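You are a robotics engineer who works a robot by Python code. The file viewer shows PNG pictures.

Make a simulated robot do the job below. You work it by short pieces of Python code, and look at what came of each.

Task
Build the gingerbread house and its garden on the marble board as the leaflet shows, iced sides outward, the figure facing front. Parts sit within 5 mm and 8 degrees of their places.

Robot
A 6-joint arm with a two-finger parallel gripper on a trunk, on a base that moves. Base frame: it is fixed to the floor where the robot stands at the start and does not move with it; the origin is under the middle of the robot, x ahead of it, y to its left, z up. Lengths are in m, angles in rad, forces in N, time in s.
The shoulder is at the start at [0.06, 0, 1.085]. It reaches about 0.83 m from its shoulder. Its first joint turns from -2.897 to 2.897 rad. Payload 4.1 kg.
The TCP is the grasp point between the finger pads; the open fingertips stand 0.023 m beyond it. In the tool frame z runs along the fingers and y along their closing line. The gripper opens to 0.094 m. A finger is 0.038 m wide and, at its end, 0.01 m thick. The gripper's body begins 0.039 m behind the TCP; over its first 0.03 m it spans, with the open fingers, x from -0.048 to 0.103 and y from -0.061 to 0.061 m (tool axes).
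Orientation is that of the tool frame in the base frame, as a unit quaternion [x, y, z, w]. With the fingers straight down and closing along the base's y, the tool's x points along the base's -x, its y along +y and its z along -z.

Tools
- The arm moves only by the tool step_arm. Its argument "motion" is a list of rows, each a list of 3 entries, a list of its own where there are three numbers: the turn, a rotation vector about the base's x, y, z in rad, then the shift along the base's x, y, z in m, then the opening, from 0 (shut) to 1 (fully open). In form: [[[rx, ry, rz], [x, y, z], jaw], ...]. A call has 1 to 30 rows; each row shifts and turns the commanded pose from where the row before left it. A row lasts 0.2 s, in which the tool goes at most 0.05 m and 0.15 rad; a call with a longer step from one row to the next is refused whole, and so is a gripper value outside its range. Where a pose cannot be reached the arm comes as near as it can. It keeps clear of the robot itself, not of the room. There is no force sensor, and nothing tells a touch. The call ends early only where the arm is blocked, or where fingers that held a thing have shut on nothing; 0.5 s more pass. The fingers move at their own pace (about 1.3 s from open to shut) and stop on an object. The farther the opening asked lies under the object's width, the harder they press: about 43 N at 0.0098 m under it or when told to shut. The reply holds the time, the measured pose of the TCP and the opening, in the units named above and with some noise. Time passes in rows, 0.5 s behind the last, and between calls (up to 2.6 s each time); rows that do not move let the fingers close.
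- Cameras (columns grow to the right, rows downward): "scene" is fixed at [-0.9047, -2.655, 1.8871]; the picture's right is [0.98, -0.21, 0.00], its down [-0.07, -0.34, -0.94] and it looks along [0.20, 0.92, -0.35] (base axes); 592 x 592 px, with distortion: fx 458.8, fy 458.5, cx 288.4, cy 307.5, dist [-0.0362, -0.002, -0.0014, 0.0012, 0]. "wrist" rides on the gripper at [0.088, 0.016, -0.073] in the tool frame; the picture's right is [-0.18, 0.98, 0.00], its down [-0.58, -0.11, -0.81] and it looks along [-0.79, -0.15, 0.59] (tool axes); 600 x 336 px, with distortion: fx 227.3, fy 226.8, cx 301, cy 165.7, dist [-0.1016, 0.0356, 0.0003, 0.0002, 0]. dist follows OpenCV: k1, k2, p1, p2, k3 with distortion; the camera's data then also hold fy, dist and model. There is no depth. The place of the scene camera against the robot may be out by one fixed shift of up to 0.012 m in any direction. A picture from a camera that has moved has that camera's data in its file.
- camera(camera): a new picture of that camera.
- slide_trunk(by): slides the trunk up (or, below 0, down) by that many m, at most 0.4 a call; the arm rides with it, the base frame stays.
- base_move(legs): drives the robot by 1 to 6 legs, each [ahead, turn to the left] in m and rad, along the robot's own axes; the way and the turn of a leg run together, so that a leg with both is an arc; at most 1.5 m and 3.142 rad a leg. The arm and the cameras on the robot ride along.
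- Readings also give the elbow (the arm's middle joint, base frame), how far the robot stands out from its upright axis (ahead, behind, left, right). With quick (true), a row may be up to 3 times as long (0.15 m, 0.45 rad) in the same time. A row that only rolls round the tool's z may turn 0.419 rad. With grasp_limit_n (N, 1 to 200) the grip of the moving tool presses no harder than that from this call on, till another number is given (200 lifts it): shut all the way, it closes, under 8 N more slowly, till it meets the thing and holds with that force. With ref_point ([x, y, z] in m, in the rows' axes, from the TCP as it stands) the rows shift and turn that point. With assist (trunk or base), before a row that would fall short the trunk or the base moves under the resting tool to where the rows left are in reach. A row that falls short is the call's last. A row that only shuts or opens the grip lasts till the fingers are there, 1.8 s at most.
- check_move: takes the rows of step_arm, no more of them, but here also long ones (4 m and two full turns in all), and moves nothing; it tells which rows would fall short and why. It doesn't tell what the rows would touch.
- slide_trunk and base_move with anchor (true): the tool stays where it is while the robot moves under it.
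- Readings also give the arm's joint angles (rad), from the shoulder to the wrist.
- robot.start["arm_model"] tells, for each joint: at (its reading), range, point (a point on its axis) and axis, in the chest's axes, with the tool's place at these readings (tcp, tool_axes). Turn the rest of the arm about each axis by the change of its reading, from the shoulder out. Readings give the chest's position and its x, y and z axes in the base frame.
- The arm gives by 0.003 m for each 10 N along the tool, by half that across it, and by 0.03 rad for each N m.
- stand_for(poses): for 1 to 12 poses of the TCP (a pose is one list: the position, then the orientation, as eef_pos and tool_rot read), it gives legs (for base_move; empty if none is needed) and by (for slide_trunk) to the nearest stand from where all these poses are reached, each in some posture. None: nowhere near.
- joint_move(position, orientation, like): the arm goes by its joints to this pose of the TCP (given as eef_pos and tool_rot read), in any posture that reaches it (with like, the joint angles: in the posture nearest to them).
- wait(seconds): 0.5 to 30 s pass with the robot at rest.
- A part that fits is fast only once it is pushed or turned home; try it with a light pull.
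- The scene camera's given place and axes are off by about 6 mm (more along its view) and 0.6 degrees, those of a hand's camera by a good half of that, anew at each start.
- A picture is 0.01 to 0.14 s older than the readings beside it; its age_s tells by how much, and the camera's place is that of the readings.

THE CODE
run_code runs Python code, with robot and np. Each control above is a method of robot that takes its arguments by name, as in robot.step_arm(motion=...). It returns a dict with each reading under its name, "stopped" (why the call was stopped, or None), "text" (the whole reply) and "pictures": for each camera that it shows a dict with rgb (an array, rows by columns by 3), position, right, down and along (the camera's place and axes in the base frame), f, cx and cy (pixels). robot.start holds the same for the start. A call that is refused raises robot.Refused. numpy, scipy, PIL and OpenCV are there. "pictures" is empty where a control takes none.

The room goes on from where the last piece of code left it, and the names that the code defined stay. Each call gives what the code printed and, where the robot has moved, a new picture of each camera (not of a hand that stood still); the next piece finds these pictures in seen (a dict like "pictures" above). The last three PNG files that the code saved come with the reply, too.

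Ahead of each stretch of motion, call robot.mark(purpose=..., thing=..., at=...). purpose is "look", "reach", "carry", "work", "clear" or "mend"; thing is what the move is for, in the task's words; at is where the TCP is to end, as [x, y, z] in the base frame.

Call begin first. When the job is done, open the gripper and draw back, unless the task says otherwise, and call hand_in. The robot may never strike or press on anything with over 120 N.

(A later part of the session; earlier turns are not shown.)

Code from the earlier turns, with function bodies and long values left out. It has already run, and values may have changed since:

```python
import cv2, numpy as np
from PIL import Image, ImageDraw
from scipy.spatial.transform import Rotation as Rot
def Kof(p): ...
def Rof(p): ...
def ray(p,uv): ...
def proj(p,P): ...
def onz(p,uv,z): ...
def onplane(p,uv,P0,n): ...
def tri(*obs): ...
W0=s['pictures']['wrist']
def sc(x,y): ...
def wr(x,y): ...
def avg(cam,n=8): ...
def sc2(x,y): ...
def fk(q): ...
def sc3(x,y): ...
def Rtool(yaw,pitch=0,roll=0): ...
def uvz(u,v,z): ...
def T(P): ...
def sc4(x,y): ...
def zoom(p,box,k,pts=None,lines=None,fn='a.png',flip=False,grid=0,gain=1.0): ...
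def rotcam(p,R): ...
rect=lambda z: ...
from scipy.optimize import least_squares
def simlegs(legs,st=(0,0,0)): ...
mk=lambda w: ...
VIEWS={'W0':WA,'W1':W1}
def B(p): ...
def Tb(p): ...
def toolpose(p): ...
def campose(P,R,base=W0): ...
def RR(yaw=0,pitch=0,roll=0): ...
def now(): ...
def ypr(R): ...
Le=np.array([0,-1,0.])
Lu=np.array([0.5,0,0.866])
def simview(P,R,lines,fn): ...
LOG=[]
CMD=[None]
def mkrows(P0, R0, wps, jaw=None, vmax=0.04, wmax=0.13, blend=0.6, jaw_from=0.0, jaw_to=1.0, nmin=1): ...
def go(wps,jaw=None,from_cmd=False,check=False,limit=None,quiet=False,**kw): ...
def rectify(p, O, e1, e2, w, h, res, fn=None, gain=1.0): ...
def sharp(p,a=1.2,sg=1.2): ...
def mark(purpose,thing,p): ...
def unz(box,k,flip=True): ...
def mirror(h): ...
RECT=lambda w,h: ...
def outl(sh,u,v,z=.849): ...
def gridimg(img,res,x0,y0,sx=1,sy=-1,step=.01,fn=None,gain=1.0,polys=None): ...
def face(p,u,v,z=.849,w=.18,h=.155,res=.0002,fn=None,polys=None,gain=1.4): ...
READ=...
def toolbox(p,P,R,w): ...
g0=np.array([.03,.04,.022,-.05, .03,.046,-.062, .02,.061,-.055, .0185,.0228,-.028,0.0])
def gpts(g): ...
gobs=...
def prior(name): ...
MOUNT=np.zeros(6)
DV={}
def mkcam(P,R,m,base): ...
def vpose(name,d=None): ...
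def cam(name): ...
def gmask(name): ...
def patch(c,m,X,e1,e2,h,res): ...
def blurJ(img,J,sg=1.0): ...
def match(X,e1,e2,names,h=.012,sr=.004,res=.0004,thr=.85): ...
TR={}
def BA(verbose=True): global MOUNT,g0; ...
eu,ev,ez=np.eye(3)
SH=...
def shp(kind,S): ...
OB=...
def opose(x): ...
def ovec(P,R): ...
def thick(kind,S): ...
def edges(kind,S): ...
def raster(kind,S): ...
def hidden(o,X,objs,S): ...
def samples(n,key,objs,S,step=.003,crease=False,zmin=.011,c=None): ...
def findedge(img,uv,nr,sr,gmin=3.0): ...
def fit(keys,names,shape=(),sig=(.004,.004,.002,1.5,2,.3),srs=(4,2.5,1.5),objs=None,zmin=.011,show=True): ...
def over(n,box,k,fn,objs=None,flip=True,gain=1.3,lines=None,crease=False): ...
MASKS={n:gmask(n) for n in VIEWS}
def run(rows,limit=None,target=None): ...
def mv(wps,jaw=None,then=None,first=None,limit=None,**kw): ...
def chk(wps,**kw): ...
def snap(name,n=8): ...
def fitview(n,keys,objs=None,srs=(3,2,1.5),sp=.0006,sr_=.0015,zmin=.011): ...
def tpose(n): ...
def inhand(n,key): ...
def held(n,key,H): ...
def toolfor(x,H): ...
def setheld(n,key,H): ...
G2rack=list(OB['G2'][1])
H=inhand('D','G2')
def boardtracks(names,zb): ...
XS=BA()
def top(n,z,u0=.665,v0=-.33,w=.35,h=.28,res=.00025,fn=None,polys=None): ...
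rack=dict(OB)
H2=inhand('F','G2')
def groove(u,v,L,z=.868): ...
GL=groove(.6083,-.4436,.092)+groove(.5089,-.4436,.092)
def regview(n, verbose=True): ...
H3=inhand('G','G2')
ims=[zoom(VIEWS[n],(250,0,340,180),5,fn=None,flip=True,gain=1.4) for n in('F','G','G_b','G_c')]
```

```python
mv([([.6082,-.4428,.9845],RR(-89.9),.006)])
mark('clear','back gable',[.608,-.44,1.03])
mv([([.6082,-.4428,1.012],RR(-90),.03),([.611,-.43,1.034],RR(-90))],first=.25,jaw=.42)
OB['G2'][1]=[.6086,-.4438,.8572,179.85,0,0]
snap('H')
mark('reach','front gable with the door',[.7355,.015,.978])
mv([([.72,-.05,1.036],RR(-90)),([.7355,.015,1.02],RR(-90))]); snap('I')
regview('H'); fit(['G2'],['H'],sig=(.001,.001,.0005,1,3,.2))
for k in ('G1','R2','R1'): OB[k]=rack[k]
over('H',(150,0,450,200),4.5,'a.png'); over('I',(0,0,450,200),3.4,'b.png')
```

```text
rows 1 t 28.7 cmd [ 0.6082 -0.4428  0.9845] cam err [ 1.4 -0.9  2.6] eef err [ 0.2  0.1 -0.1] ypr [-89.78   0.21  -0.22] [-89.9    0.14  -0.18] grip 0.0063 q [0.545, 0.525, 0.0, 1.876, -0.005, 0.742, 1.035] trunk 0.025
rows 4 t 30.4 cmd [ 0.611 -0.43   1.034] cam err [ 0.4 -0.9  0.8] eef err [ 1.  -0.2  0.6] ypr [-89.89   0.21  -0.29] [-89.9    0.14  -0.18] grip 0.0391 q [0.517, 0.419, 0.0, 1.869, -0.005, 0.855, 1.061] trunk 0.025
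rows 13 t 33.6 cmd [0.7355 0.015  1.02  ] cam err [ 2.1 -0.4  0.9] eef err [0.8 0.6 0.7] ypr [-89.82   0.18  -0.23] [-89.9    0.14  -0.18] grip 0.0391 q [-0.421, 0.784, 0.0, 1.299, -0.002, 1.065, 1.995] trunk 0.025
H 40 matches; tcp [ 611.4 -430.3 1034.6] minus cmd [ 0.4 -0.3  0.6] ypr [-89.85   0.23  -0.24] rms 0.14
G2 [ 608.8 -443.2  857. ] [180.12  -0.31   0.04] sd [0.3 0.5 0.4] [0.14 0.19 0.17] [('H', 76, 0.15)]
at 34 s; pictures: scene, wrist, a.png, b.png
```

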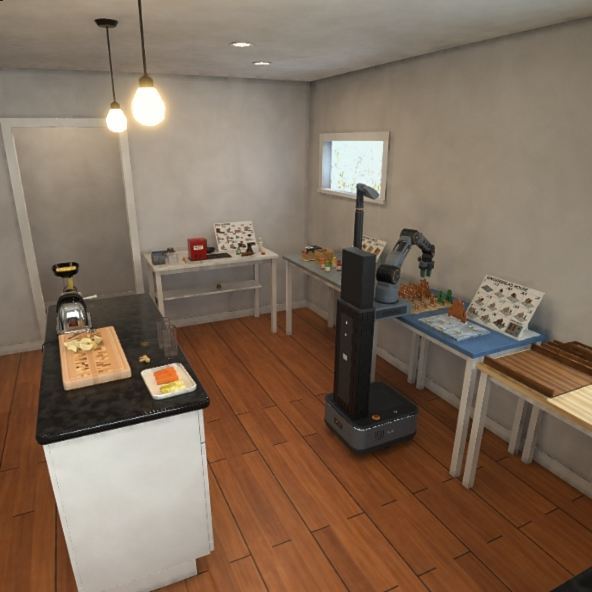

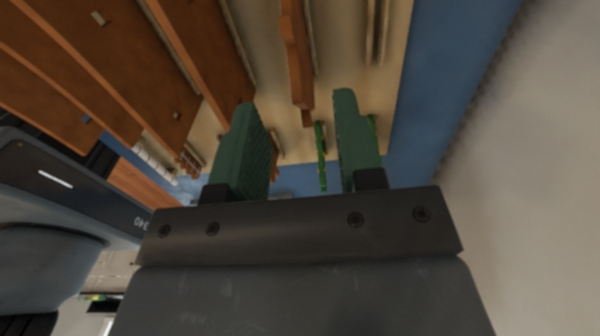

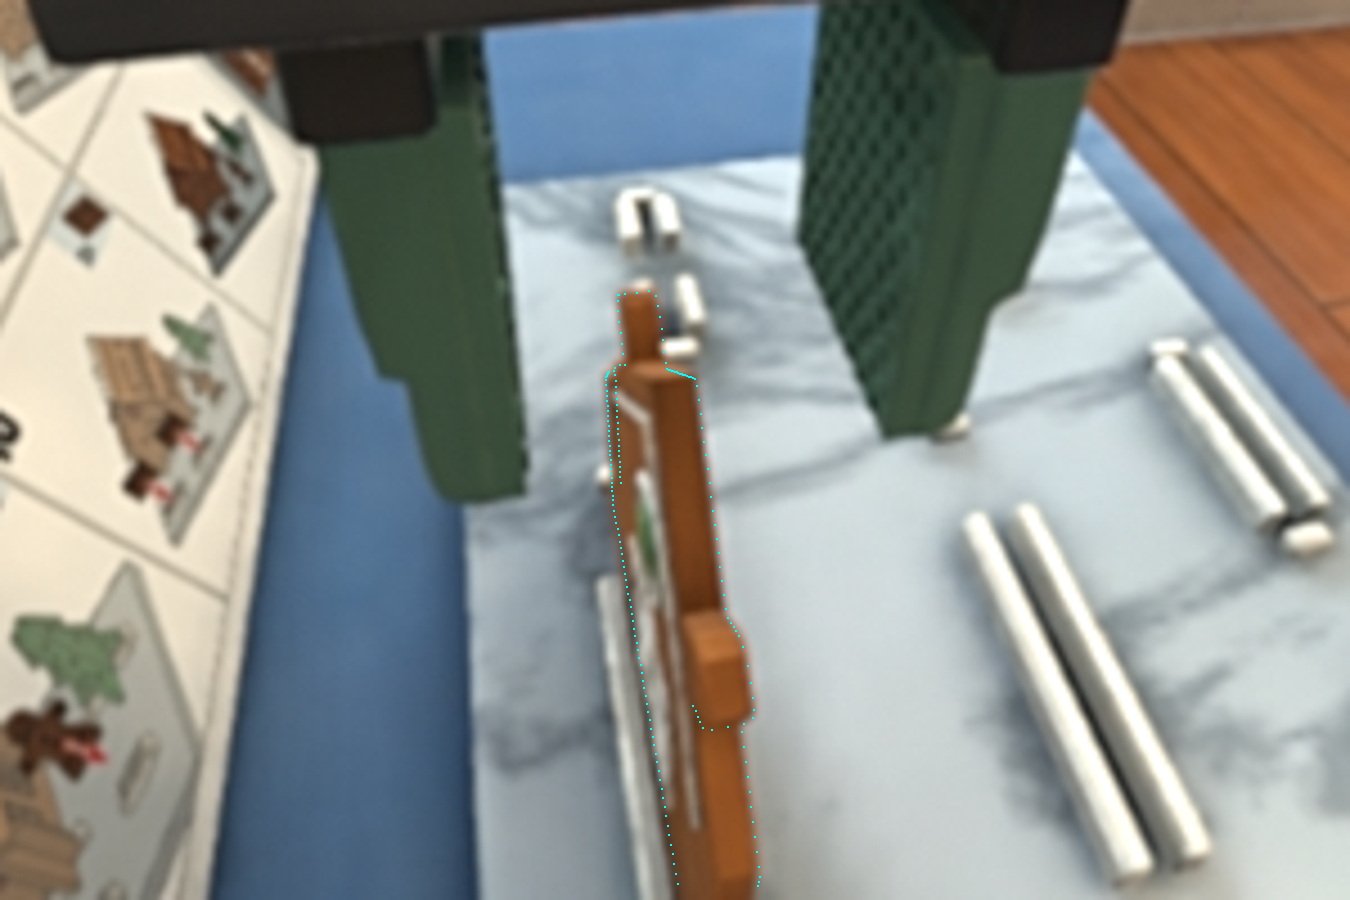

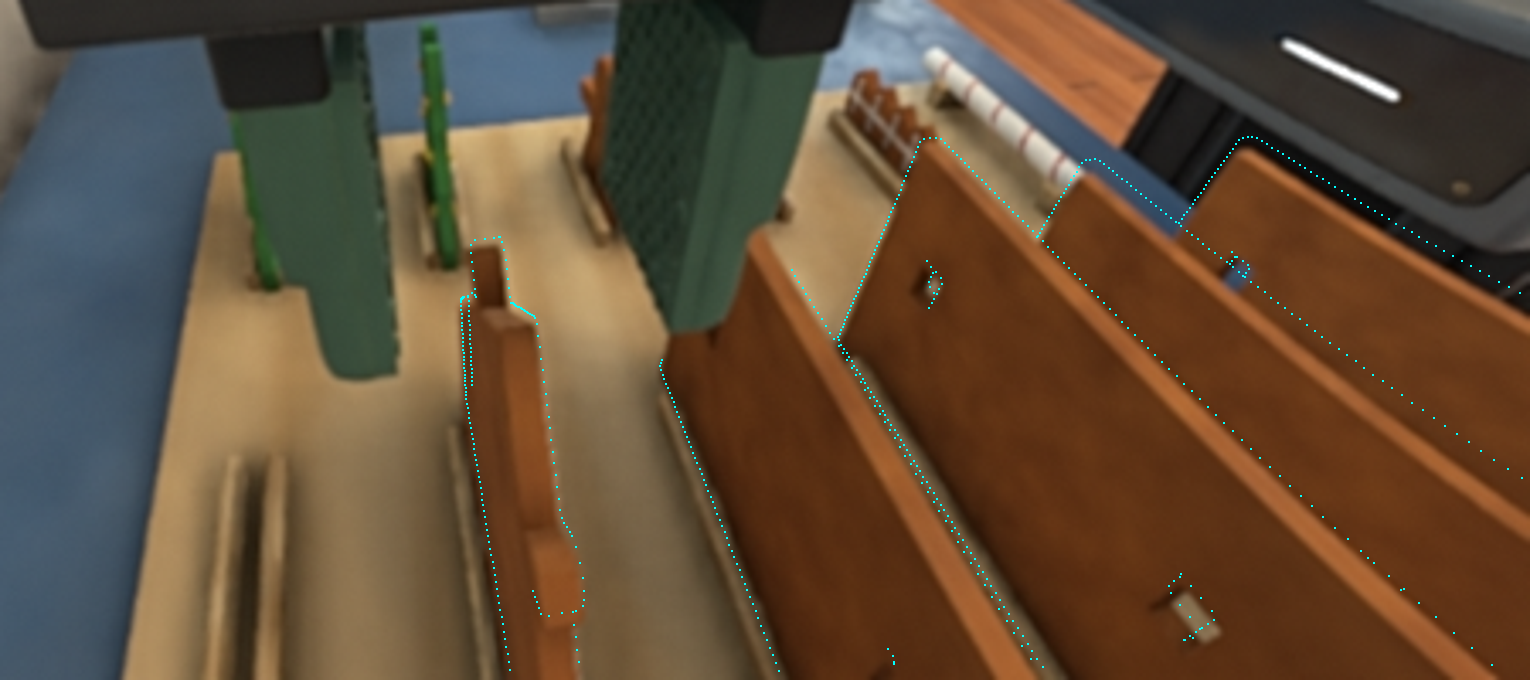

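```python
early=['W0','W1','A','B','C']
OB['S2'][1]=[.514,.0155,.85,0,0,0]; OB['S1'][1]=[.44,.0155,.85,0,0,0]; SH['wh']=.075
INST={'G2r':(rack['G2'],list(early)),'G1r':(OB['G1'],early+['D','I']),'R2r':(OB['R2'],early+['D','I']),'R1r':(OB['R1'],early+['D','I']),'S2r':(OB['S2'],early+['D','I']),'S1r':(OB['S1'],early+['D','I']),'G2b':(OB['G2'],['H'])}
INST={k:([o[0],list(o[1])],v) for k,(o,v) in INST.items()}
def joint(shape,srs=(3,2,1.5),verbose=True):
    global MOUNT,g0,XS
    tr=[(k,t) for k,t in TR.items() if len(t)>1]; names=sorted({n for k,t in tr for n,_ in t}|{n for o,v in INST.values() for n in v}); pri={n:prior(n) for n in names}
    idx={n:np.array([i for i,(k,t) in enumerate(tr) for m,_ in t if m==n],int) for n in names}; ob={n:np.array([uv for k,t in tr for m,uv in t if m==n]) for n in names}
    nd={}
    for n in names:
        if len(idx[n]):
            a=cv2.undistortPointsIter(ob[n][:,None].astype(float),Kof(W0),np.array(W0['dist'],float),None,None,(3,100,1e-9))[:,0]; a=np.c_[a,np.ones(len(a))]; nd[n]=a/np.linalg.norm(a,axis=1,keepdims=True)
    keys=list(INST); ng=len(g0); nv=len(names); nk=len(keys); flat=np.array([k.startswith('bd') for k,t in tr]); Xi=B(np.array([XS.get(k) if k in XS else Tb(tri(*[(cam(n),uv) for n,uv in t])[0]) for k,t in tr]))
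    wt={n:1/np.sum((Xi[idx[n]]-cam(n)['position'])**2,1) for n in nd}
    x=np.r_[MOUNT,g0,np.ravel([DV.get(n,np.zeros(6)) for n in names]),np.ravel([np.array(INST[k][0][1])*[1,1,1,.01,.01,.01] for k in keys]),[SH[a] for a in shape],.857,.850]; x00=x.copy()
    i1=6+ng;i2=i1+6*nv;i3=i2+6*nk
    for sr in srs:
        obs={n:[] for n in names}
        for n in names:
            objs={k:o for k,(o,v) in INST.items() if n in v}
            for k in objs:
                I,F,X,uv,nr=samples(n,k,objs,SH,step=.004,zmin=.014)
                if not len(I): continue
                off=findedge(VIEWS[n]['rgb'],uv,nr,sr,gmin=4); ok=~np.isnan(off)
                if ok.any(): obs[n].append((k,I[ok],F[ok],uv[ok]+nr[ok]*off[ok,None],nr[ok]))
        cache={}
        def res(x,raw=False):
            m=x[:6]; g=x[6:i1]; dv=x[i1:i2].reshape(-1,6); po=x[i2:i3].reshape(-1,6)*[1,1,1,100,100,100]; ck=x[i3:-2].tobytes(); zb,zr=x[-2:]
            if ck not in cache:
                S=dict(SH); S.update(zip(shape,x[i3:-2])); cache[ck]={kd:edges(kd,S) for kd in {o[0] for o,v in INST.values()}}
            Es=cache[ck]; PO={k:(p[:3],Rot.from_euler('ZYX',p[3:],degrees=True).as_matrix()) for k,p in zip(keys,po)}
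            r=[m[:3]/.002,m[3:]/.004,[(g[10]-.0187)/.0005,(g[11]-.0228)/.0005,g[13]/.0006,(g[0]-.03)/.02,(g[4]-.03)/.02,(g[8]-.061)/.001],(x[i2:]-x00[i2:])/.01]
            r.append([q for k,p in zip(keys,po) if k[-1] in 'rb' for q in((p[2]-(zr if k[-1]=='r' else zb))/.0003,p[5]/.1)])
            q=mkcam(np.zeros(3),Rot.identity(),m,W0); gp=np.array(gpts(g))
            r.append(((proj(q,gp*[1,-1,1])-[o[0] for o in gobs])/np.array([o[2] for o in gobs])[:,None]).ravel())
            r.append(((proj(q,gp)-[o[1] for o in gobs])/np.array([o[3] for o in gobs])[:,None]).ravel())
            A=np.zeros((len(tr),3,3)); b=np.zeros((len(tr),3)); cs={}; st={}
            for n,d in zip(names,dv):
                P,R=pri[n]; r+=[d[:3]/(.001 if n=='W0' else .00045),d[3:]/.0012]; c=cs[n]=mkcam(P+d[:3],Rot.from_rotvec(d[3:])*R,m,W0)
                if n in nd:
                    dd=nd[n]@Rof(c); M=(np.eye(3)-dd[:,:,None]*dd[:,None,:])*wt[n][:,None,None]; A[idx[n]]+=M; b[idx[n]]+=M@c['position']
                if obs[n]:
                    X=np.concatenate([PO[k][0]+(Es[INST[k][0][0]][I,0]*(1-F[:,None])+Es[INST[k][0][0]][I,1]*F[:,None])@PO[k][1].T for k,I,F,uv,nr in obs[n]])
                    e=np.sum((proj(c,B(X))-np.concatenate([o[3] for o in obs[n]]))*np.concatenate([o[4] for o in obs[n]]),1); a=(e/.5)**2+1e-9; r.append(e/.8*np.sqrt(np.log1p(a)/a)); st[n]=(len(e),round(float(np.median(abs(e))),2))
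            A[flat,2,2]+=100; b[flat,2]+=100*zb; X=np.linalg.solve(A,b[...,None])[...,0]
            for n in nd:
                e=(proj(cs[n],X[idx[n]])-ob[n])/.3; a=np.sum(e*e,1,keepdims=True)/4+1e-9; r.append((e*np.sqrt(np.log1p(a)/a)).ravel())
            return (X,st,po) if raw else np.concatenate(r)
        so=least_squares(res,x,x_scale=.001,max_nfev=8); x=so.x; X,st,po=res(x,True)
        MOUNT=x[:6].copy(); g0=x[6:i1].copy(); SH.update(zip(shape,map(float,x[i3:-2])))
        for n,d in zip(names,x[i1:i2].reshape(-1,6)): DV[n]=d.copy()
        for k,p in zip(keys,po): INST[k][0][1]=list(p)
    XS={k:Tb(X[i]) for i,(k,t) in enumerate(tr)}; sd=np.sqrt(np.diag(np.linalg.pinv(so.jac.T@so.jac)))
    print('mount mm',MOUNT[:3]*1e3,'+-',sd[:3]*1e3,'deg',np.degrees(MOUNT[3:]),'+-',np.degrees(sd[3:6]),'zboard,zrack',x[-2:])
    print({a:(round(SH[a]*1e3,1),round(float(b)*1e3,1)) for a,b in zip(shape,sd[i3:])})
    for k,p in zip(keys,po): print(k,np.round(p[:3]*1e3,1),np.round(p[3:],2))
    if verbose:
        for n in names: print(n,len(idx[n]),st.get(n),np.round(Tb(DV[n][:3])*1e3,2),np.round(np.degrees(DV[n][3:]),2),'tcp-cmd',np.round(Tb(vpose(n)[0]-READ[n]['cmd'][0])*1e3,1) if 'cmd' in READ[n] else '')
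boardtracks(['W0','W1','E','F','G','H'],.857)
import time; t0=time.time()
joint(('th','gw','gap','gs0','ge','get','ts','tw','tl','rw','rh','ww','wh','hx','hs','hw','hh'),srs=(4,3,2,1.5)); print(time.time()-t0)
scene=lambda n:{k:o for k,(o,v) in INST.items() if n in v}
over('I',(0,0,450,200),3.4,'b.png',objs=scene('I')); over('C',(240,0,600,180),4.3,'a.png',objs=scene('C'))
```

```text
mount mm [-0.5153  1.506  -0.0312] +- [0.2548 0.156  0.5369] deg [ 0.178  -0.0575 -0.1662] +- [0.0318 0.0526 0.0542] zboard,zrack [0.857  0.8514]
{'th': (6.4, 0.1), 'gw': (74.5, 0.3), 'gap': (132.8, 0.5), 'gs0': (51.2, 0.3), 'ge': (51.0, 1.0), 'get': (64.9, 0.8), 'ts': (40.6, 0.2), 'tw': (11.4, 0.3), 'tl': (10.4, 0.2), 'rw': (74.8, 0.2), 'rh': (97.0, 0.6), 'ww': (73.7, 0.3), 'wh': (74.2, 0.5), 'hx': (50.2, 0.2), 'hs': (40.7, 0.3), 'hw': (4.9, 0.1), 'hh': (6.9, 0.2)}
G2r [810.2  16.9 851.3] [-0.1  -0.01  0.  ]
G1r [736.   16.4 851.6] [-0.08  0.03 -0.04]
R2r [662.   16.3 851.5] [-0.02  0.02 -0.04]
R1r [587.6  16.5 851.4] [-0.16  0.15  0.01]
S2r [514.8  16.8 851.1] [-0.17  0.35 -0.02]
S1r [441.8  17.1 851.7] [-0.39  0.83 -0.02]
G2b [ 609.  -444.8  857. ] [180.25  -0.23   0.  ]
A 13 (167, 0.23) [-0.11  0.26  0.43] [ 0.05  0.03 -0.02] tcp-cmd 
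B 3 (245, 0.2) [-0.18 -0.28 -0.3 ] [-0.01  0.03  0.01] tcp-cmd 
C 1 (188, 0.2) [0.25 0.93 0.1 ] [ 0.03 -0.05 -0.04] tcp-cmd [ 0.5 -0.5  1.3]
D 0 (123, 0.16) [ 0.44 -0.15 -0.52] [-0.01 -0.    0.02] tcp-cmd [ 0.7 -0.2  1. ]
E 48 None [-0.17 -0.13 -0.26] [ 0.07 -0.01 -0.03] tcp-cmd [ 0.6 -0.1  1.2]
F 61 None [ 1.09 -0.04  0.3 ] [-0.   -0.02  0.05] tcp-cmd [ 0.1 -0.5  0.6]
G 25 None [-0.21  0.09 -0.34] [-0.04 -0.   -0.03] tcp-cmd [ 1.  -0.3  2.2]
H 14 (55, 0.16) [0.04 0.04 0.01] [0.   0.01 0.02] tcp-cmd [ 0.8 -0.4  0.7]
I 0 (227, 0.21) [-0.33 -0.6   0.7 ] [-0.02  0.    0.01] tcp-cmd [ 1.1 -0.4  1.5]
L1 19 None [-0.72  0.28 -0.27] [-0.01  0.03  0.05] tcp-cmd 
W0 26 (357, 0.26) [ 0.15 -0.53 -0.86] [-0.05  0.02  0.03] tcp-cmd 
W1 74 (157, 0.23) [-0.15 -0.32  0.31] [-0.04 -0.01 -0.03] tcp-cmd 
12.206632137298584
at 34 s; pictures: b.png, a.png
```

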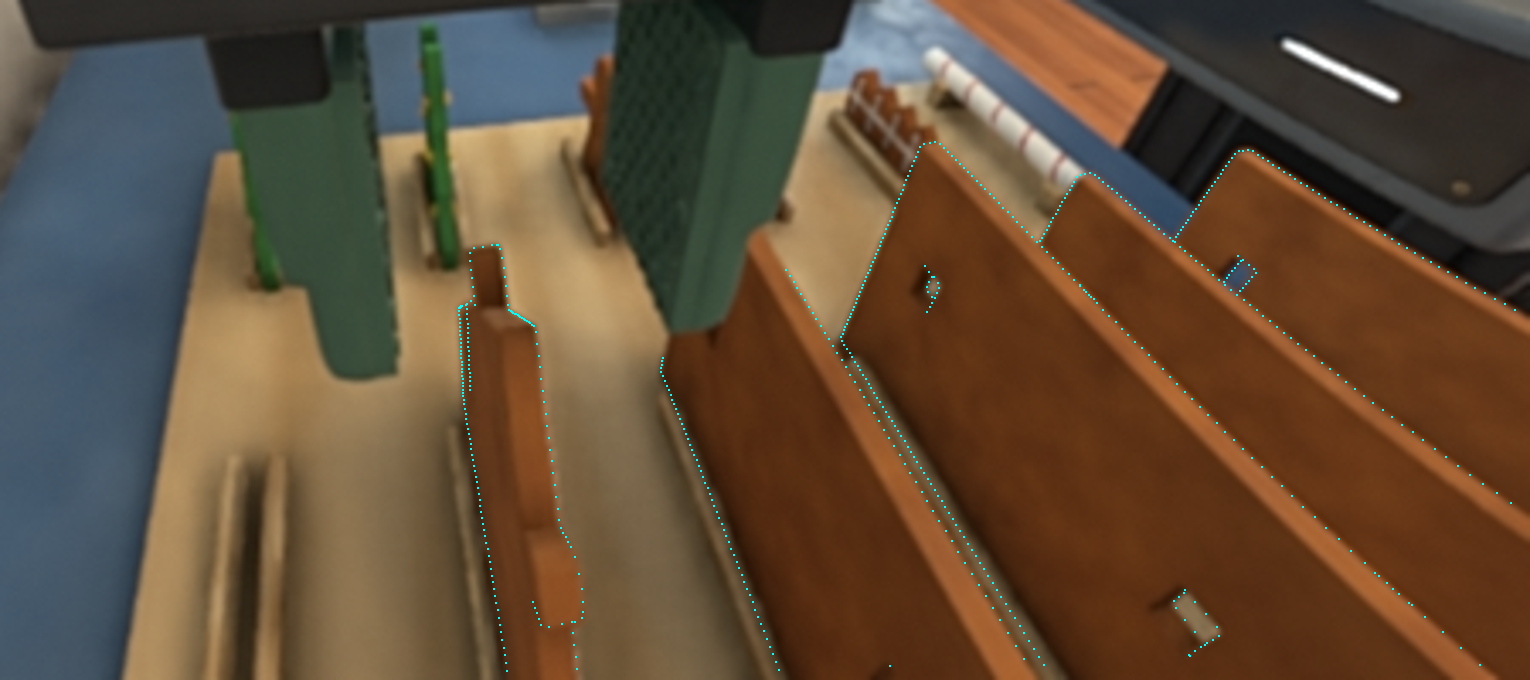

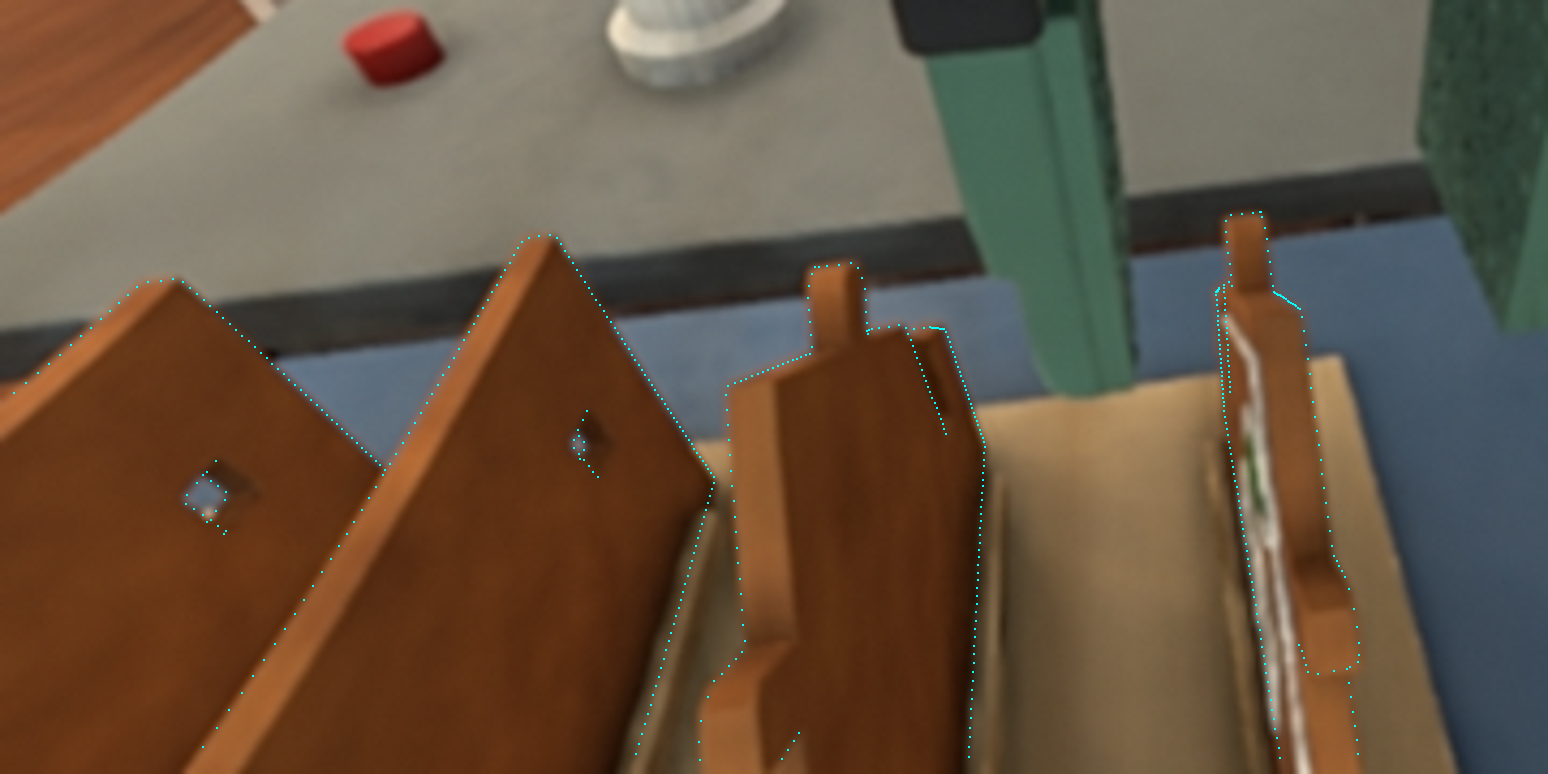

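```python
CMD[0]=(CMD[0][0]+B([.0007,-.00035,.0009]),RR(-89.9,.15,-.13))
for k in ('G1','R2','R1','S2','S1'): OB[k]=[INST[k+'r'][0][0],list(INST[k+'r'][0][1])]
OB['G2']=['gable',list(INST['G2b'][0][1])]
mv([([.736,.0165,.978],RR(-90.05))],jaw=.22,then=0,vmax=.02); snap('J')
fitview('J',['R2','R1','S2','S1']); fit(['G1'],['J'],sig=(.001,.0004,.0004,1,1,.1),srs=(2.5,1.5))
H=inhand('J','G1'); print(H[0],H[1].as_euler('ZYX',degrees=True),tpose('J')[0])
if .005<LOG[-1][0]['grip_width']<.008:
    mark('carry','front gable with the door',[.5089,-.4443,.985])
    mv([([.736,.0165,1.01],RR(-90),.025),([.735,.005,1.085],RR(-90)),([.71,-.09,1.112],RR(-90)),([.60,-.24,1.10],RR(-90)),([.52,-.35,1.06],RR(-90)),([.5089,-.4443,1.015],RR(-90.1))])
    snap('K'); setheld('K','G1',H); held('K','G1',H); regview('K'); held('K','G1',H); MASKS['K']=gmask('J')
    fit(['G1'],['K'],sig=(.001,.0004,.0004,1,1,.1),srs=(2.5,1.5),zmin=-1); fit(['G2'],['K','H'],sig=(.001,.001,.0005,1,3,.2))
    over('K',(180,0,520,200),4.5,'a.png',lines=GL)
```

```text
rows 5 t 35.8 cmd [0.736  0.0165 0.978 ] cam err [0.5 0.4 0.9] eef err [ 0.7  1.3 -0.4] ypr [-90.05   0.07   0.14] [-90.06   0.09   0.07] grip 0.0064 q [-0.426, 0.848, 0.0, 1.321, -0.003, 0.97, 2.007] trunk 0.025
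J view shift mm [ 0.12 -0.45  0.21] [-0.03  0.06 -0.04] 229
G1 [736.3  16.1 851.7] [-0.39 -0.01  0.01] sd [0.8 0.3 0.4] [0.65 0.33 0.09] [('J', 18, 0.15)]
[-0.0006 -0.0006  0.1267] [  90.2951   -0.0377 -179.8852] [0.7368 0.017  0.9784]
rows 18 t 40.0 cmd [ 0.5089 -0.4443  1.015 ] cam err [-2.2  0.3  0.7] eef err [-2.3  0.3 -0.8] ypr [-90.21   0.08   0.1 ] [-90.06   0.11   0.23] grip 0.0065 q [0.695, 0.26, 0.0, 2.189, 0.002, 0.689, 0.883] trunk 0.025
K 21 matches; tcp [ 507.3 -444.2 1014.4] minus cmd [-1.6  0.1 -0.6] ypr [-90.17   0.04   0.17] rms 0.25
G1 [ 507.7 -444.8  887.7] [-0.33 -0.49  0.08] sd [0.1 0.3 0.4] [0.28 0.17 0.09] [('K', 43, 0.17)]
G2 [ 609.2 -443.7  858.4] [180.18  -0.23  -0.1 ] sd [0.3 0.2 0.1] [0.12 0.15 0.13] [('K', 74, 0.32), ('H', 75, 0.15)]
at 40 s; pictures: scene, wrist, a.png
```

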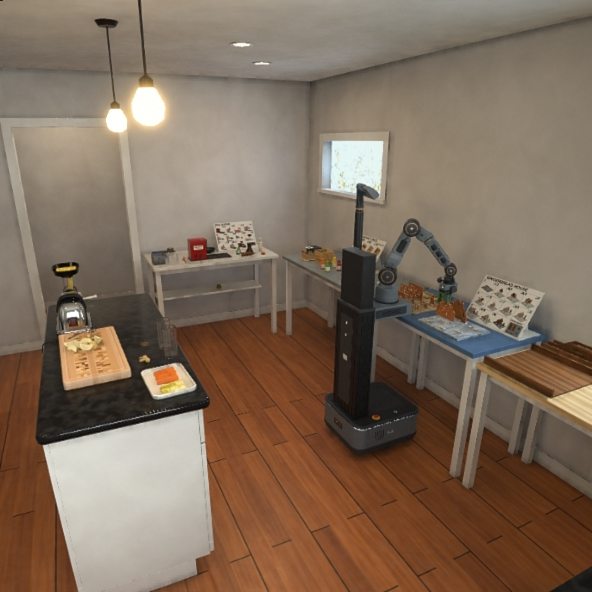

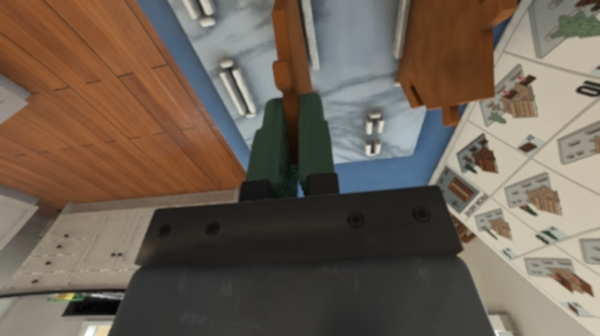

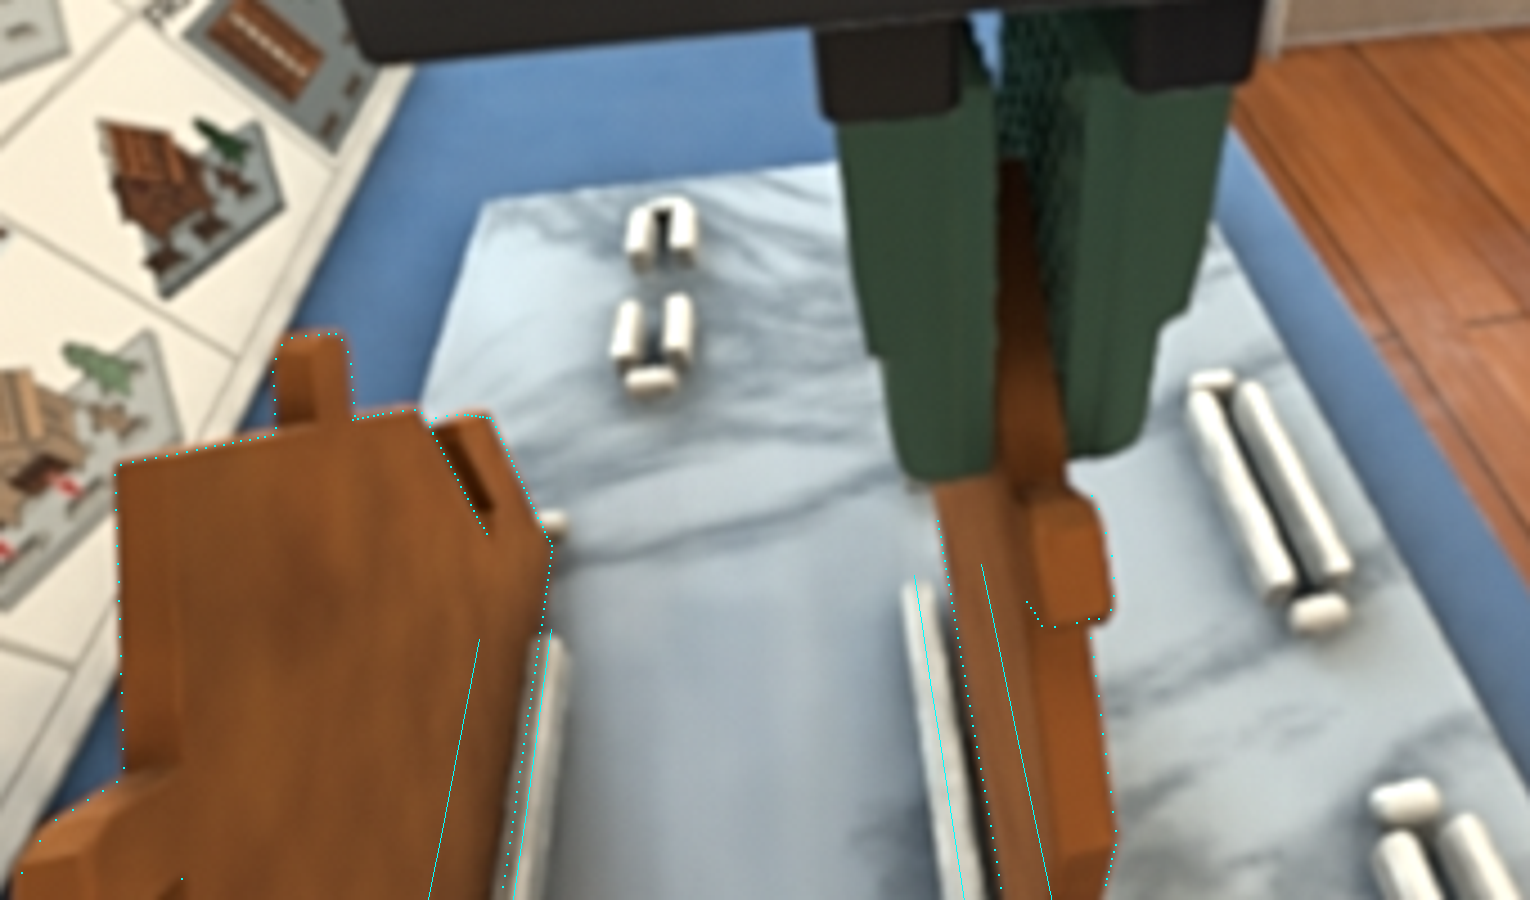

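```python
mv([([.5100,-.4436,1.002],RR(-90),.012),([.5100,-.4436,.984],RR(-90),.007)]); snap('L'); setheld('L','G1',H); held('L','G1',H); regview('L')
held('L','G1',H); MASKS['L']=gmask('J'); fit(['G1'],['L'],sig=(.001,.001,.002,1,1,.3),srs=(3,1.5))
over('L',(180,0,520,200),4.5,'a.png',lines=GL)
```

```text
rows 5 t 41.3 cmd [ 0.51   -0.4436  0.984 ] cam err [-0.9  0.3  1.7] eef err [-1.5  1.8  1.5] ypr [-90.11   0.09   0.05] [-90.06   0.09   0.07] grip 0.0065 q [0.688, 0.337, 0.0, 2.197, 0.0, 0.606, 0.89] trunk 0.025
L 10 matches; tcp [ 509.1 -442.8  985.7] minus cmd [-0.9  0.8  1.7] ypr [-90.1    0.09   0.1 ] rms 0.19
G1 [ 508.7 -443.6  859.3] [-0.19  0.02  0.03] sd [0.8 0.7 1.4] [0.66 0.34 0.27] [('L', 18, 0.11)]
at 41 s; pictures: scene, wrist, a.png
```

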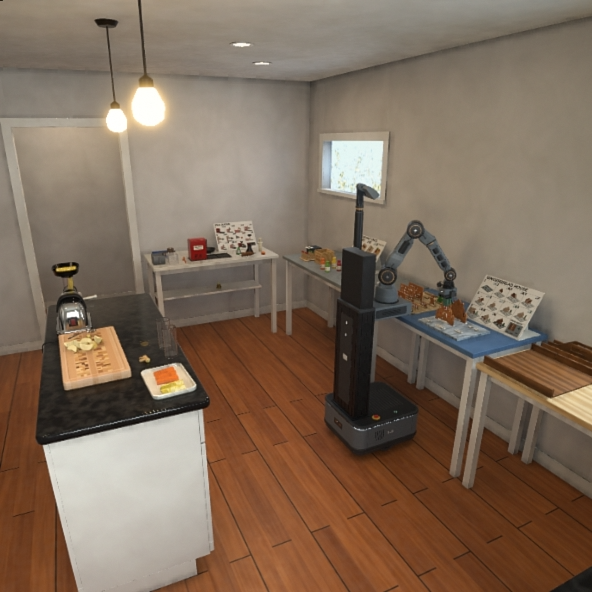

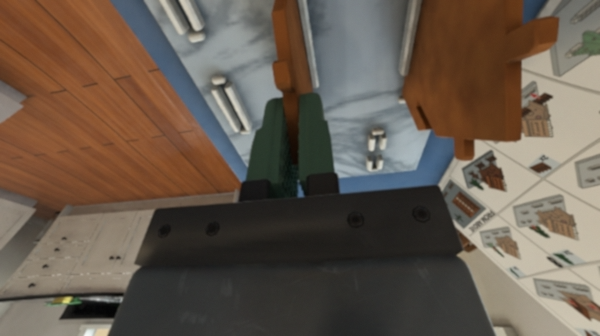

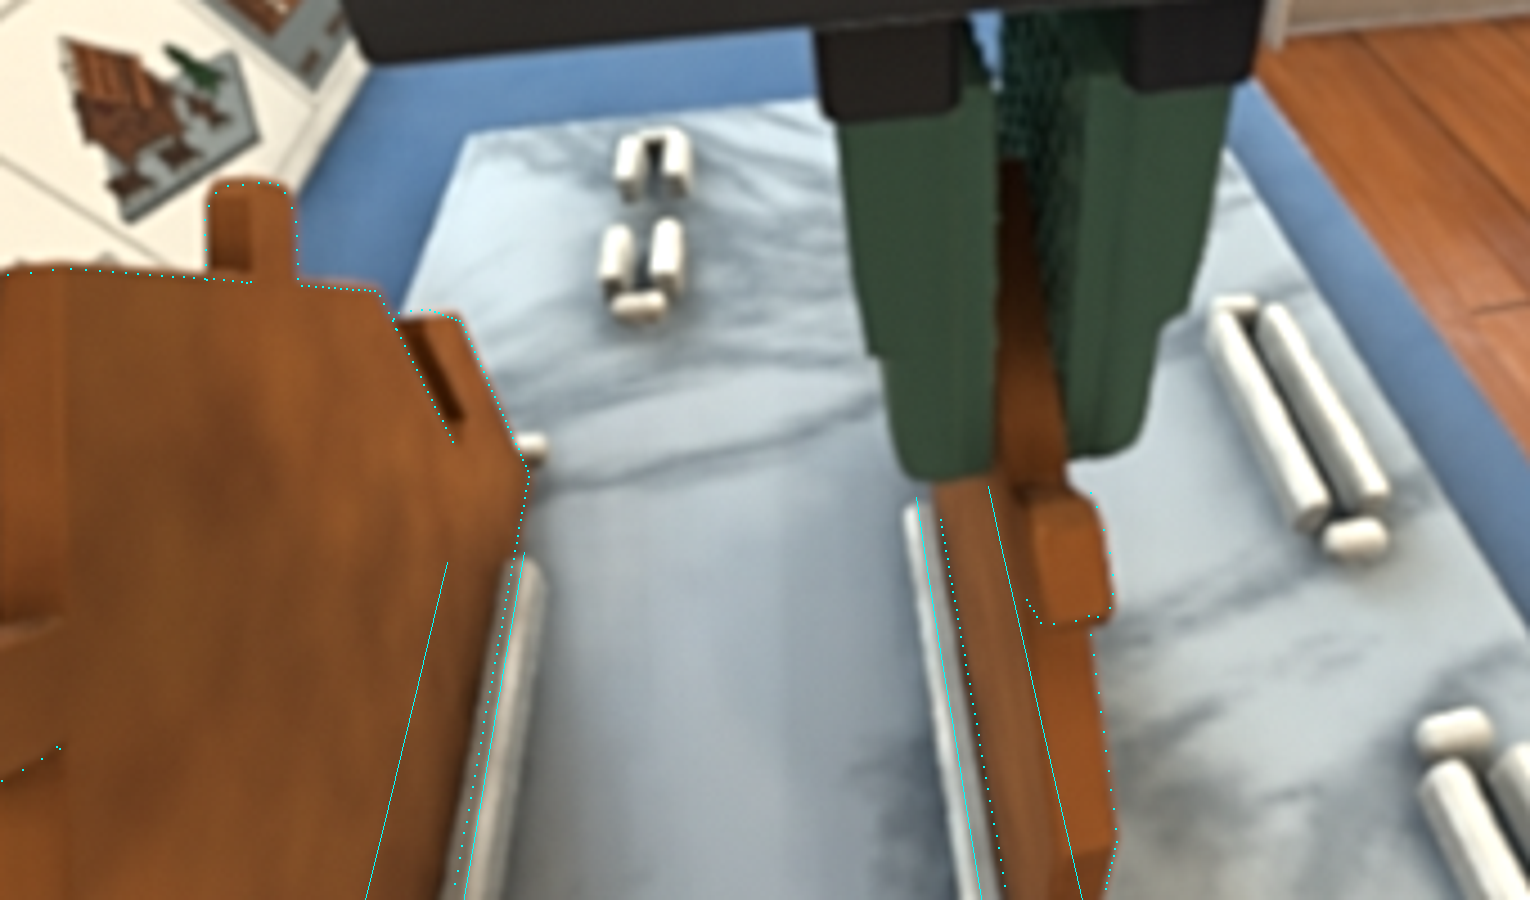

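```python
mark('clear','front gable with the door',[.51,-.435,1.03])
mv([([.5100,-.4436,1.012],RR(-90),.03),([.510,-.425,1.032],RR(-90))],first=.25,jaw=.42)
OB['G1'][1]=[.5089,-.4436,.858,-.1,0,0]; snap('M')
mark('reach','side wall',[.514,.0245,.9295])
mv([([.512,-.33,1.034],RR(-90)),([.515,-.02,.99],RR(-90)),([.515,.0245,.968],RR(-90))]); snap('N')
INST['G1b']=(['gable',list(OB['G1'][1])],['M']); INST['G2b'][1].extend(['K','L','M'])
for k in ('R2r','R1r','S2r','S1r'): INST[k][1].extend(['J','N'])
for n in 'JKL': setheld(n,'G1',H)
setheld('D','G1',H)
def addtracks(n):
    for k,X in XS.items():
        if k[:2] not in('bd','lf') or n in dict(TR[k]): continue
        ref=TR[k][0][0]; e1,e2=(eu,ev) if k[:2]=='bd' else (Le,Lu); nn=B(np.cross(e1,e2))
        o=Tb(cam(n)['position']); cs=np.array([X+a*.014*e1+b*.014*e2 for a in(-1,0,1) for b in(-1,0,1)])
        uv=proj(cam(n),B(X))[0]
        if np.isnan(uv[0]) or not(0<uv[0]<600 and 0<uv[1]<336) or hidden(o,cs,[v for v in OB.values() if v[1][1]<-.25],SH).any(): continue
        Xr=Tb(onplane(cam(ref),TR[k][0][1],B(X),nn)); t=dict(match(Xr,e1,e2,[ref,n],h=.014,sr=.005,res=.0005,thr=.9))
        if n in t and ref in t:
            d=B(Xr)-onplane(cam(ref),t[ref],B(X),nn); TR[k].append((n,proj(cam(n),onplane(cam(n),t[n],B(X),nn)+d)[0]))
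for n in 'KLM': addtracks(n)
ALLSH=('th','gw','gap','gs0','ge','get','ts','tw','tl','rw','rh','ww','wh','hx','hs','hw','hh','wx','wsw','wsh')
joint(ALLSH)
over('M',(180,0,520,200),4.5,'a.png',objs=scene('M')); over('N',(0,0,600,200),2.6,'b.png',objs=scene('N'))
```

```text
rows 4 t 43.0 cmd [ 0.51  -0.425  1.032] cam err [-0.5  0.9  0.5] eef err [-0.9  1.7  0.4] ypr [-90.22   0.09   0.11] [-90.06   0.09   0.07] grip 0.0394 q [0.646, 0.192, 0.0, 2.217, 0.0, 0.731, 0.932] trunk 0.025
rows 13 t 46.1 cmd [0.515  0.0245 0.968 ] cam err [-1.6 -0.7  1.6] eef err [-1.1 -0.2 -1. ] ypr [-90.11   0.2    0.03] [-90.06   0.18   0.14] grip 0.0394 q [-0.7, 0.41, 0.0, 2.152, -0.007, 0.579, 2.285] trunk 0.025
mount mm [-0.4347  1.6174 -0.1439] +- [0.2185 0.1444 0.527 ] deg [ 0.1989 -0.0753 -0.1438] +- [0.0286 0.0437 0.0482] zboard,zrack [0.857  0.8498]
{'th': (6.5, 0.1), 'gw': (74.3, 0.3), 'gap': (134.6, 0.5), 'gs0': (51.3, 0.2), 'ge': (54.0, 0.9), 'get': (64.8, 0.7), 'ts': (40.6, 0.1), 'tw': (11.3, 0.2), 'tl': (10.4, 0.2), 'rw': (74.8, 0.2), 'rh': (98.6, 0.6), 'ww': (74.3, 0.3), 'wh': (75.5, 0.6), 'hx': (50.1, 0.1), 'hs': (40.8, 0.2), 'hw': (4.9, 0.1), 'hh': (7.0, 0.2), 'wx': (49.5, 0.3), 'wsw': (4.5, 0.2), 'wsh': (40.5, 0.8)}
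G2r [810.2  16.9 849.7] [-0.1  -0.08 -0.01]
G1r [736.   16.5 849.9] [-0.13 -0.01 -0.06]
R2r [661.8  16.5 849.7] [-0.06  0.03 -0.01]
R1r [587.8  16.8 849.9] [-0.09  0.06  0.01]
S2r [514.   17.1 849.5] [-0.07  0.18 -0.03]
S1r [440.4  16.8 850.1] [-0.19  0.87 -0.02]
G2b [ 609.2 -443.8  857.2] [180.14  -0.19  -0.02]
G1b [ 509.5 -443.6  857. ] [-0.26 -0.    0.01]
A 13 (168, 0.21) [-0.17  0.33  0.26] [ 0.05  0.03 -0.  ] tcp-cmd 
B 3 (244, 0.2) [-0.2  -0.22 -0.18] [-0.    0.04  0.01] tcp-cmd 
C 1 (181, 0.22) [0.25 0.97 0.08] [ 0.04 -0.03 -0.05] tcp-cmd [ 0.5 -0.5  1.3]
D 0 (121, 0.15) [ 0.43 -0.05 -0.53] [ 0.   -0.02  0.01] tcp-cmd [ 0.7 -0.1  1. ]
E 48 None [-0.34  0.   -0.11] [ 0.07  0.   -0.02] tcp-cmd [0.4 0.  1.3]
F 61 None [0.91 0.03 0.46] [-0.   -0.01  0.05] tcp-cmd [-0.  -0.4  0.7]
G 25 None [-0.35  0.15 -0.29] [-0.05  0.01 -0.04] tcp-cmd [ 0.8 -0.2  2.2]
H 14 (55, 0.17) [-0.01  0.14  0.3 ] [0.   0.04 0.02] tcp-cmd [ 0.7 -0.3  1. ]
I 0 (220, 0.19) [-0.41 -0.54  0.67] [-0.01  0.01  0.05] tcp-cmd [ 1.  -0.4  1.5]
J 0 (165, 0.14) [ 0.01 -0.28  0.21] [-0.02  0.03 -0.01] tcp-cmd [0.6 0.6 0.4]
K 21 (56, 0.28) [ 0.42 -0.01 -0.27] [ 0.04  0.02 -0.03] tcp-cmd [-1.8  0.3 -0.4]
L 10 (63, 0.25) [ 0.39 -0.23 -0.06] [-0.02 -0.05 -0.03] tcp-cmd [-0.9  0.9  1.5]
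L1 19 None [-0.76  0.28 -0.22] [-0.02  0.03  0.05] tcp-cmd 
M 27 (120, 0.24) [-0.04 -0.36 -0.47] [-0.02  0.01  0.01] tcp-cmd [-0.8  1.  -0. ]
N 0 (200, 0.15) [ 0.31  0.12 -0.05] [-0.   -0.04 -0.  ] tcp-cmd [-1.  -0.3  0.1]
W0 26 (362, 0.29) [-0.34 -0.44 -0.97] [-0.04  0.02  0.04] tcp-cmd 
W1 74 (157, 0.24) [-0.36 -0.25  0.41] [-0.04  0.01 -0.02] tcp-cmd
at 46 s; pictures: scene, wrist, a.png, b.png
```

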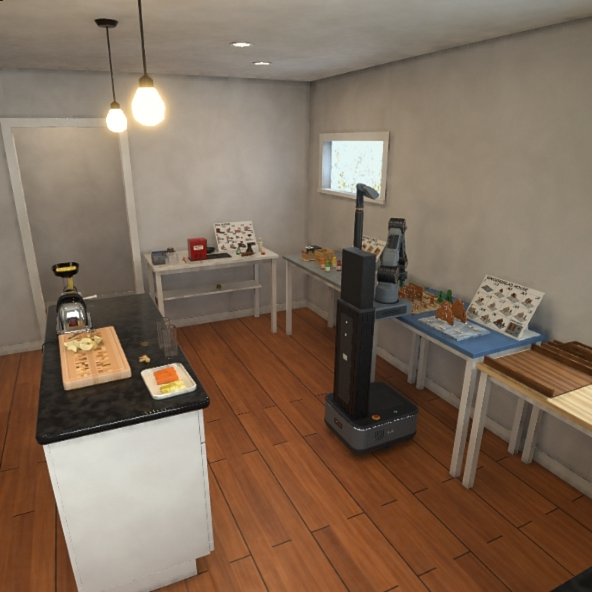

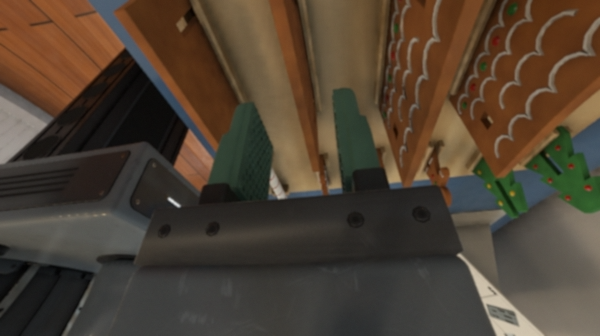

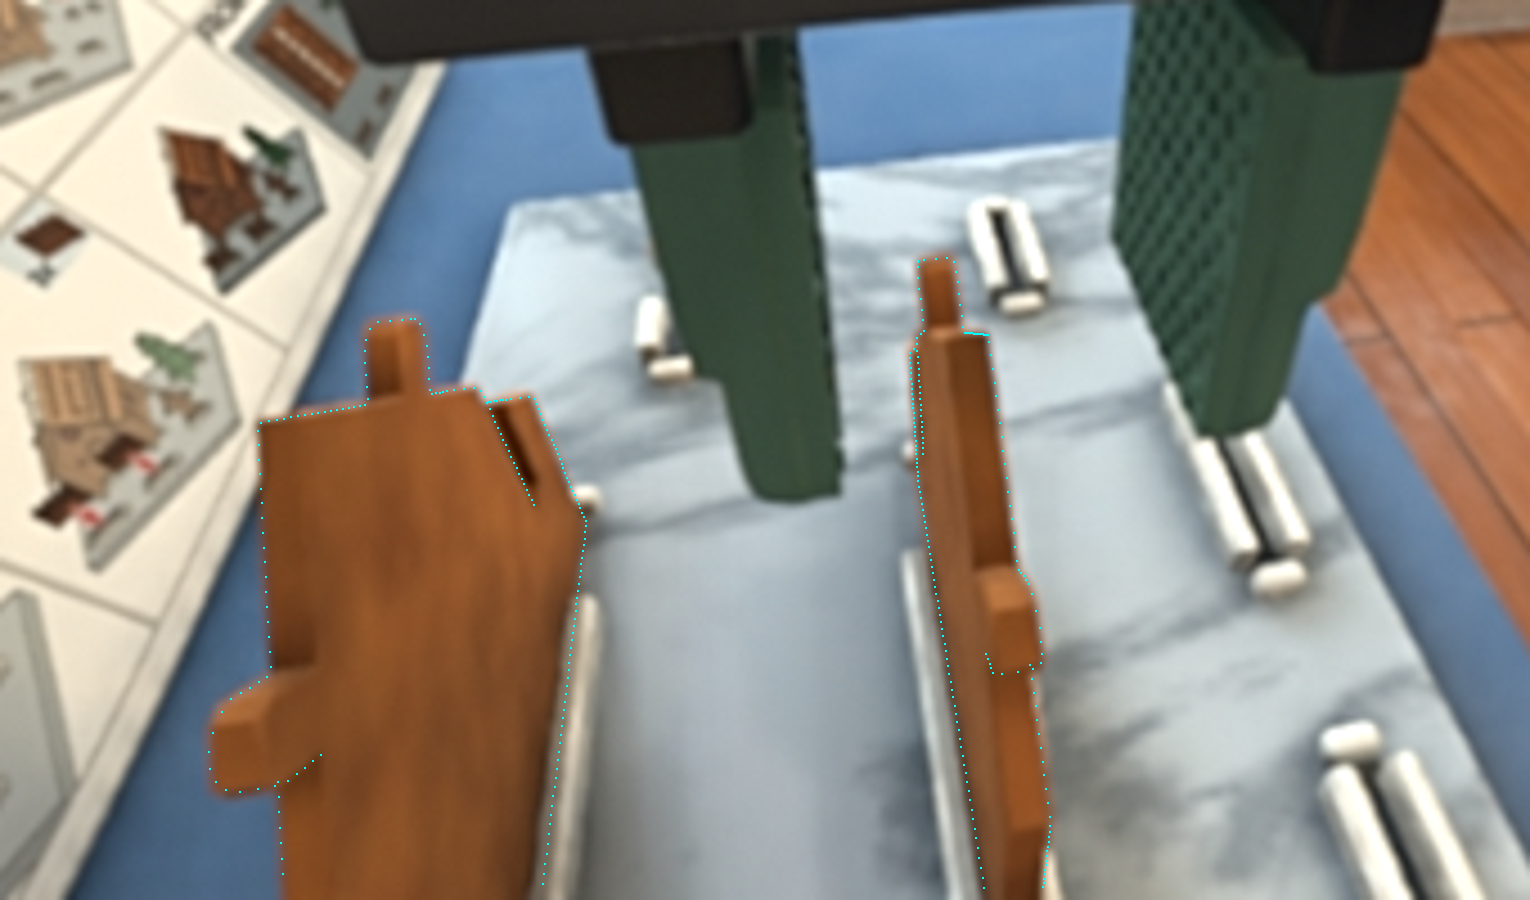

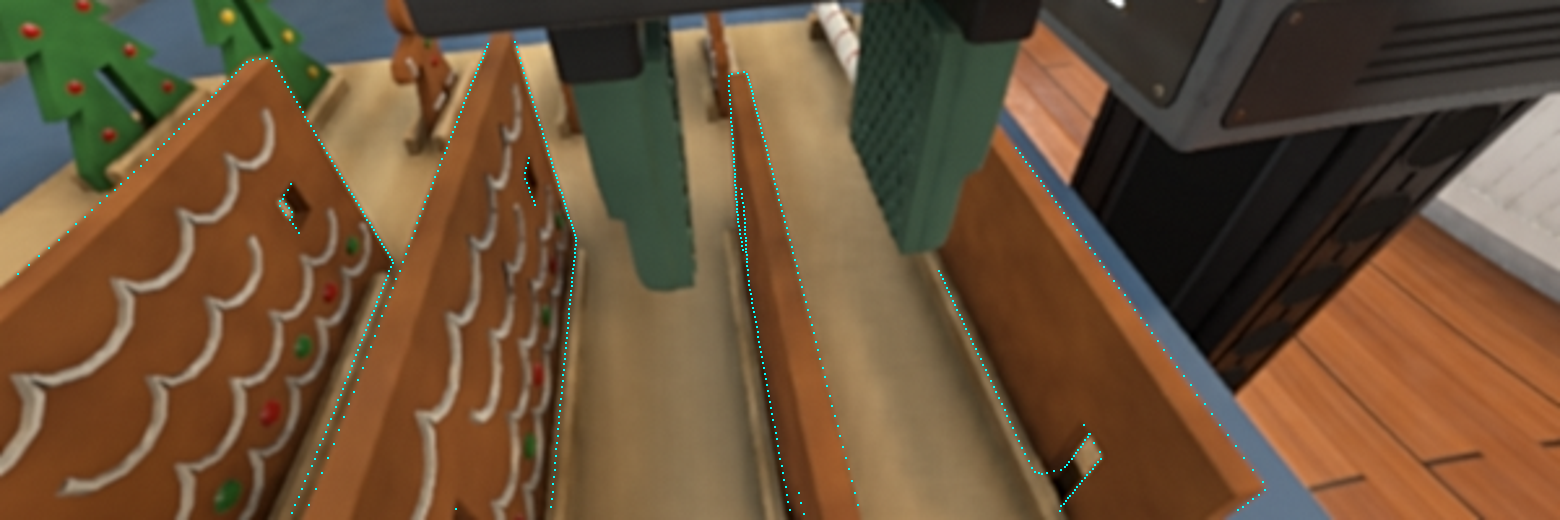

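```python
def sync():
    for k,(o,v) in INST.items():
        if k[-1]=='b' or k[:-1]+'b' not in INST: OB[k[:-1]]=[o[0],list(o[1])]
sync()
mv([([.5152,.0251,.9295],RR(-90.0))],jaw=.22,then=0,vmax=.02); snap('O')
fitview('O',['R2','R1','S1']); fit(['S2'],['O'],sig=(.001,.0003,.0003,1,1,.1),srs=(2.5,1.5))
H=inhand('O','S2'); print(H[0],H[1].as_euler('ZYX',degrees=True),tpose('O')[0])
tgt=[.5593,-.4437-.0556,.857,90,0,0]; Pt,Rt=toolfor(tgt,H); print(Pt,ypr(Rt))
if .005<LOG[-1][0]['grip_width']<.008:
    mark('carry','side wall',Pt)
    mv([([.5152,.0251,.96],RR(-90),.025),([.5152,.01,1.02],RR(-90)),([.52,-.12,1.075],RR(-80)),([.54,-.36,1.10],RR(-25)),([Pt[0],-.495,1.098],RR(0)),([Pt[0]+.0008,Pt[1]-.002,1.06],RR(0),.03),([Pt[0]+.0008,Pt[1]-.0015,1.028],RR(0),.02)])
    snap('P'); setheld('P','S2',H); held('P','S2',H); regview('P'); fitview('P',['G1','G2']); held('P','S2',H); MASKS['P']=gmask('O')
    fit(['S2'],['P'],sig=(.001,.0004,.0004,1,1,.1),srs=(2.5,1.5),zmin=-1)
    over('P',(180,0,520,200),4.5,'a.png')
    zoom(sharp(VIEWS['P'],.7),(180,0,520,200),4.5,flip=True,fn='b.png',gain=1.3)
face(cam('K'),.606,-.4438,z=.857,fn='c.png',polys=shp('gable',SH))
```

```text
rows 4 t 48.4 cmd [0.5152 0.0251 0.9295] cam err [-1.3  0.4 -0.9] eef err [-1.1  0.6  0.4] ypr [-90.11  -0.07   0.18] [-90.06  -0.07   0.09] grip 0.0061 q [-0.7, 0.517, 0.0, 2.149, -0.003, 0.473, 2.281] trunk 0.025
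O view shift mm [ 0.24 -0.49  0.04] [-0.01  0.04  0.04] 185
S2 [514.4  17.  849.5] [-0.15  0.02 -0.02] sd [0.4 0.2 0.3] [0.44 0.22 0.09] [('O', 21, 0.1)]
[-0.0082  0.      0.0799] [ 90.1044  -0.1181 179.922 ] [0.5143 0.0251 0.9294]
[ 0.5512 -0.4995  0.9369] [ 0.1043 -0.0778  0.1182]
rows 22 t 53.3 cmd [ 0.552 -0.501  1.028] cam err [ 0.7  0.2 -1.2] eef err [-1.  -0.1 -1. ] ypr [-0.03 -0.22  0.19] [ 0.12 -0.44  0.16] grip 0.006 q [0.731, 0.414, 0.0, 1.904, 0.0, 0.829, -0.726] trunk 0.025
P 4 matches; tcp [ 551.8 -500.8 1027.2] minus cmd [-0.2  0.2 -0.8] ypr [ 0.05 -0.3   0.16] rms 0.18
P view shift mm [-0.18 -0.4   0.19] [ 0.01 -0.01 -0.01] 121
S2 [ 559.3 -501.1  947.2] [90.15  0.27  0.25] sd [0.4 0.2 0.4] [0.27 0.17 0.1 ] [('P', 41, 0.1)]
at 53 s; pictures: scene, wrist, a.png, b.png, c.png
```

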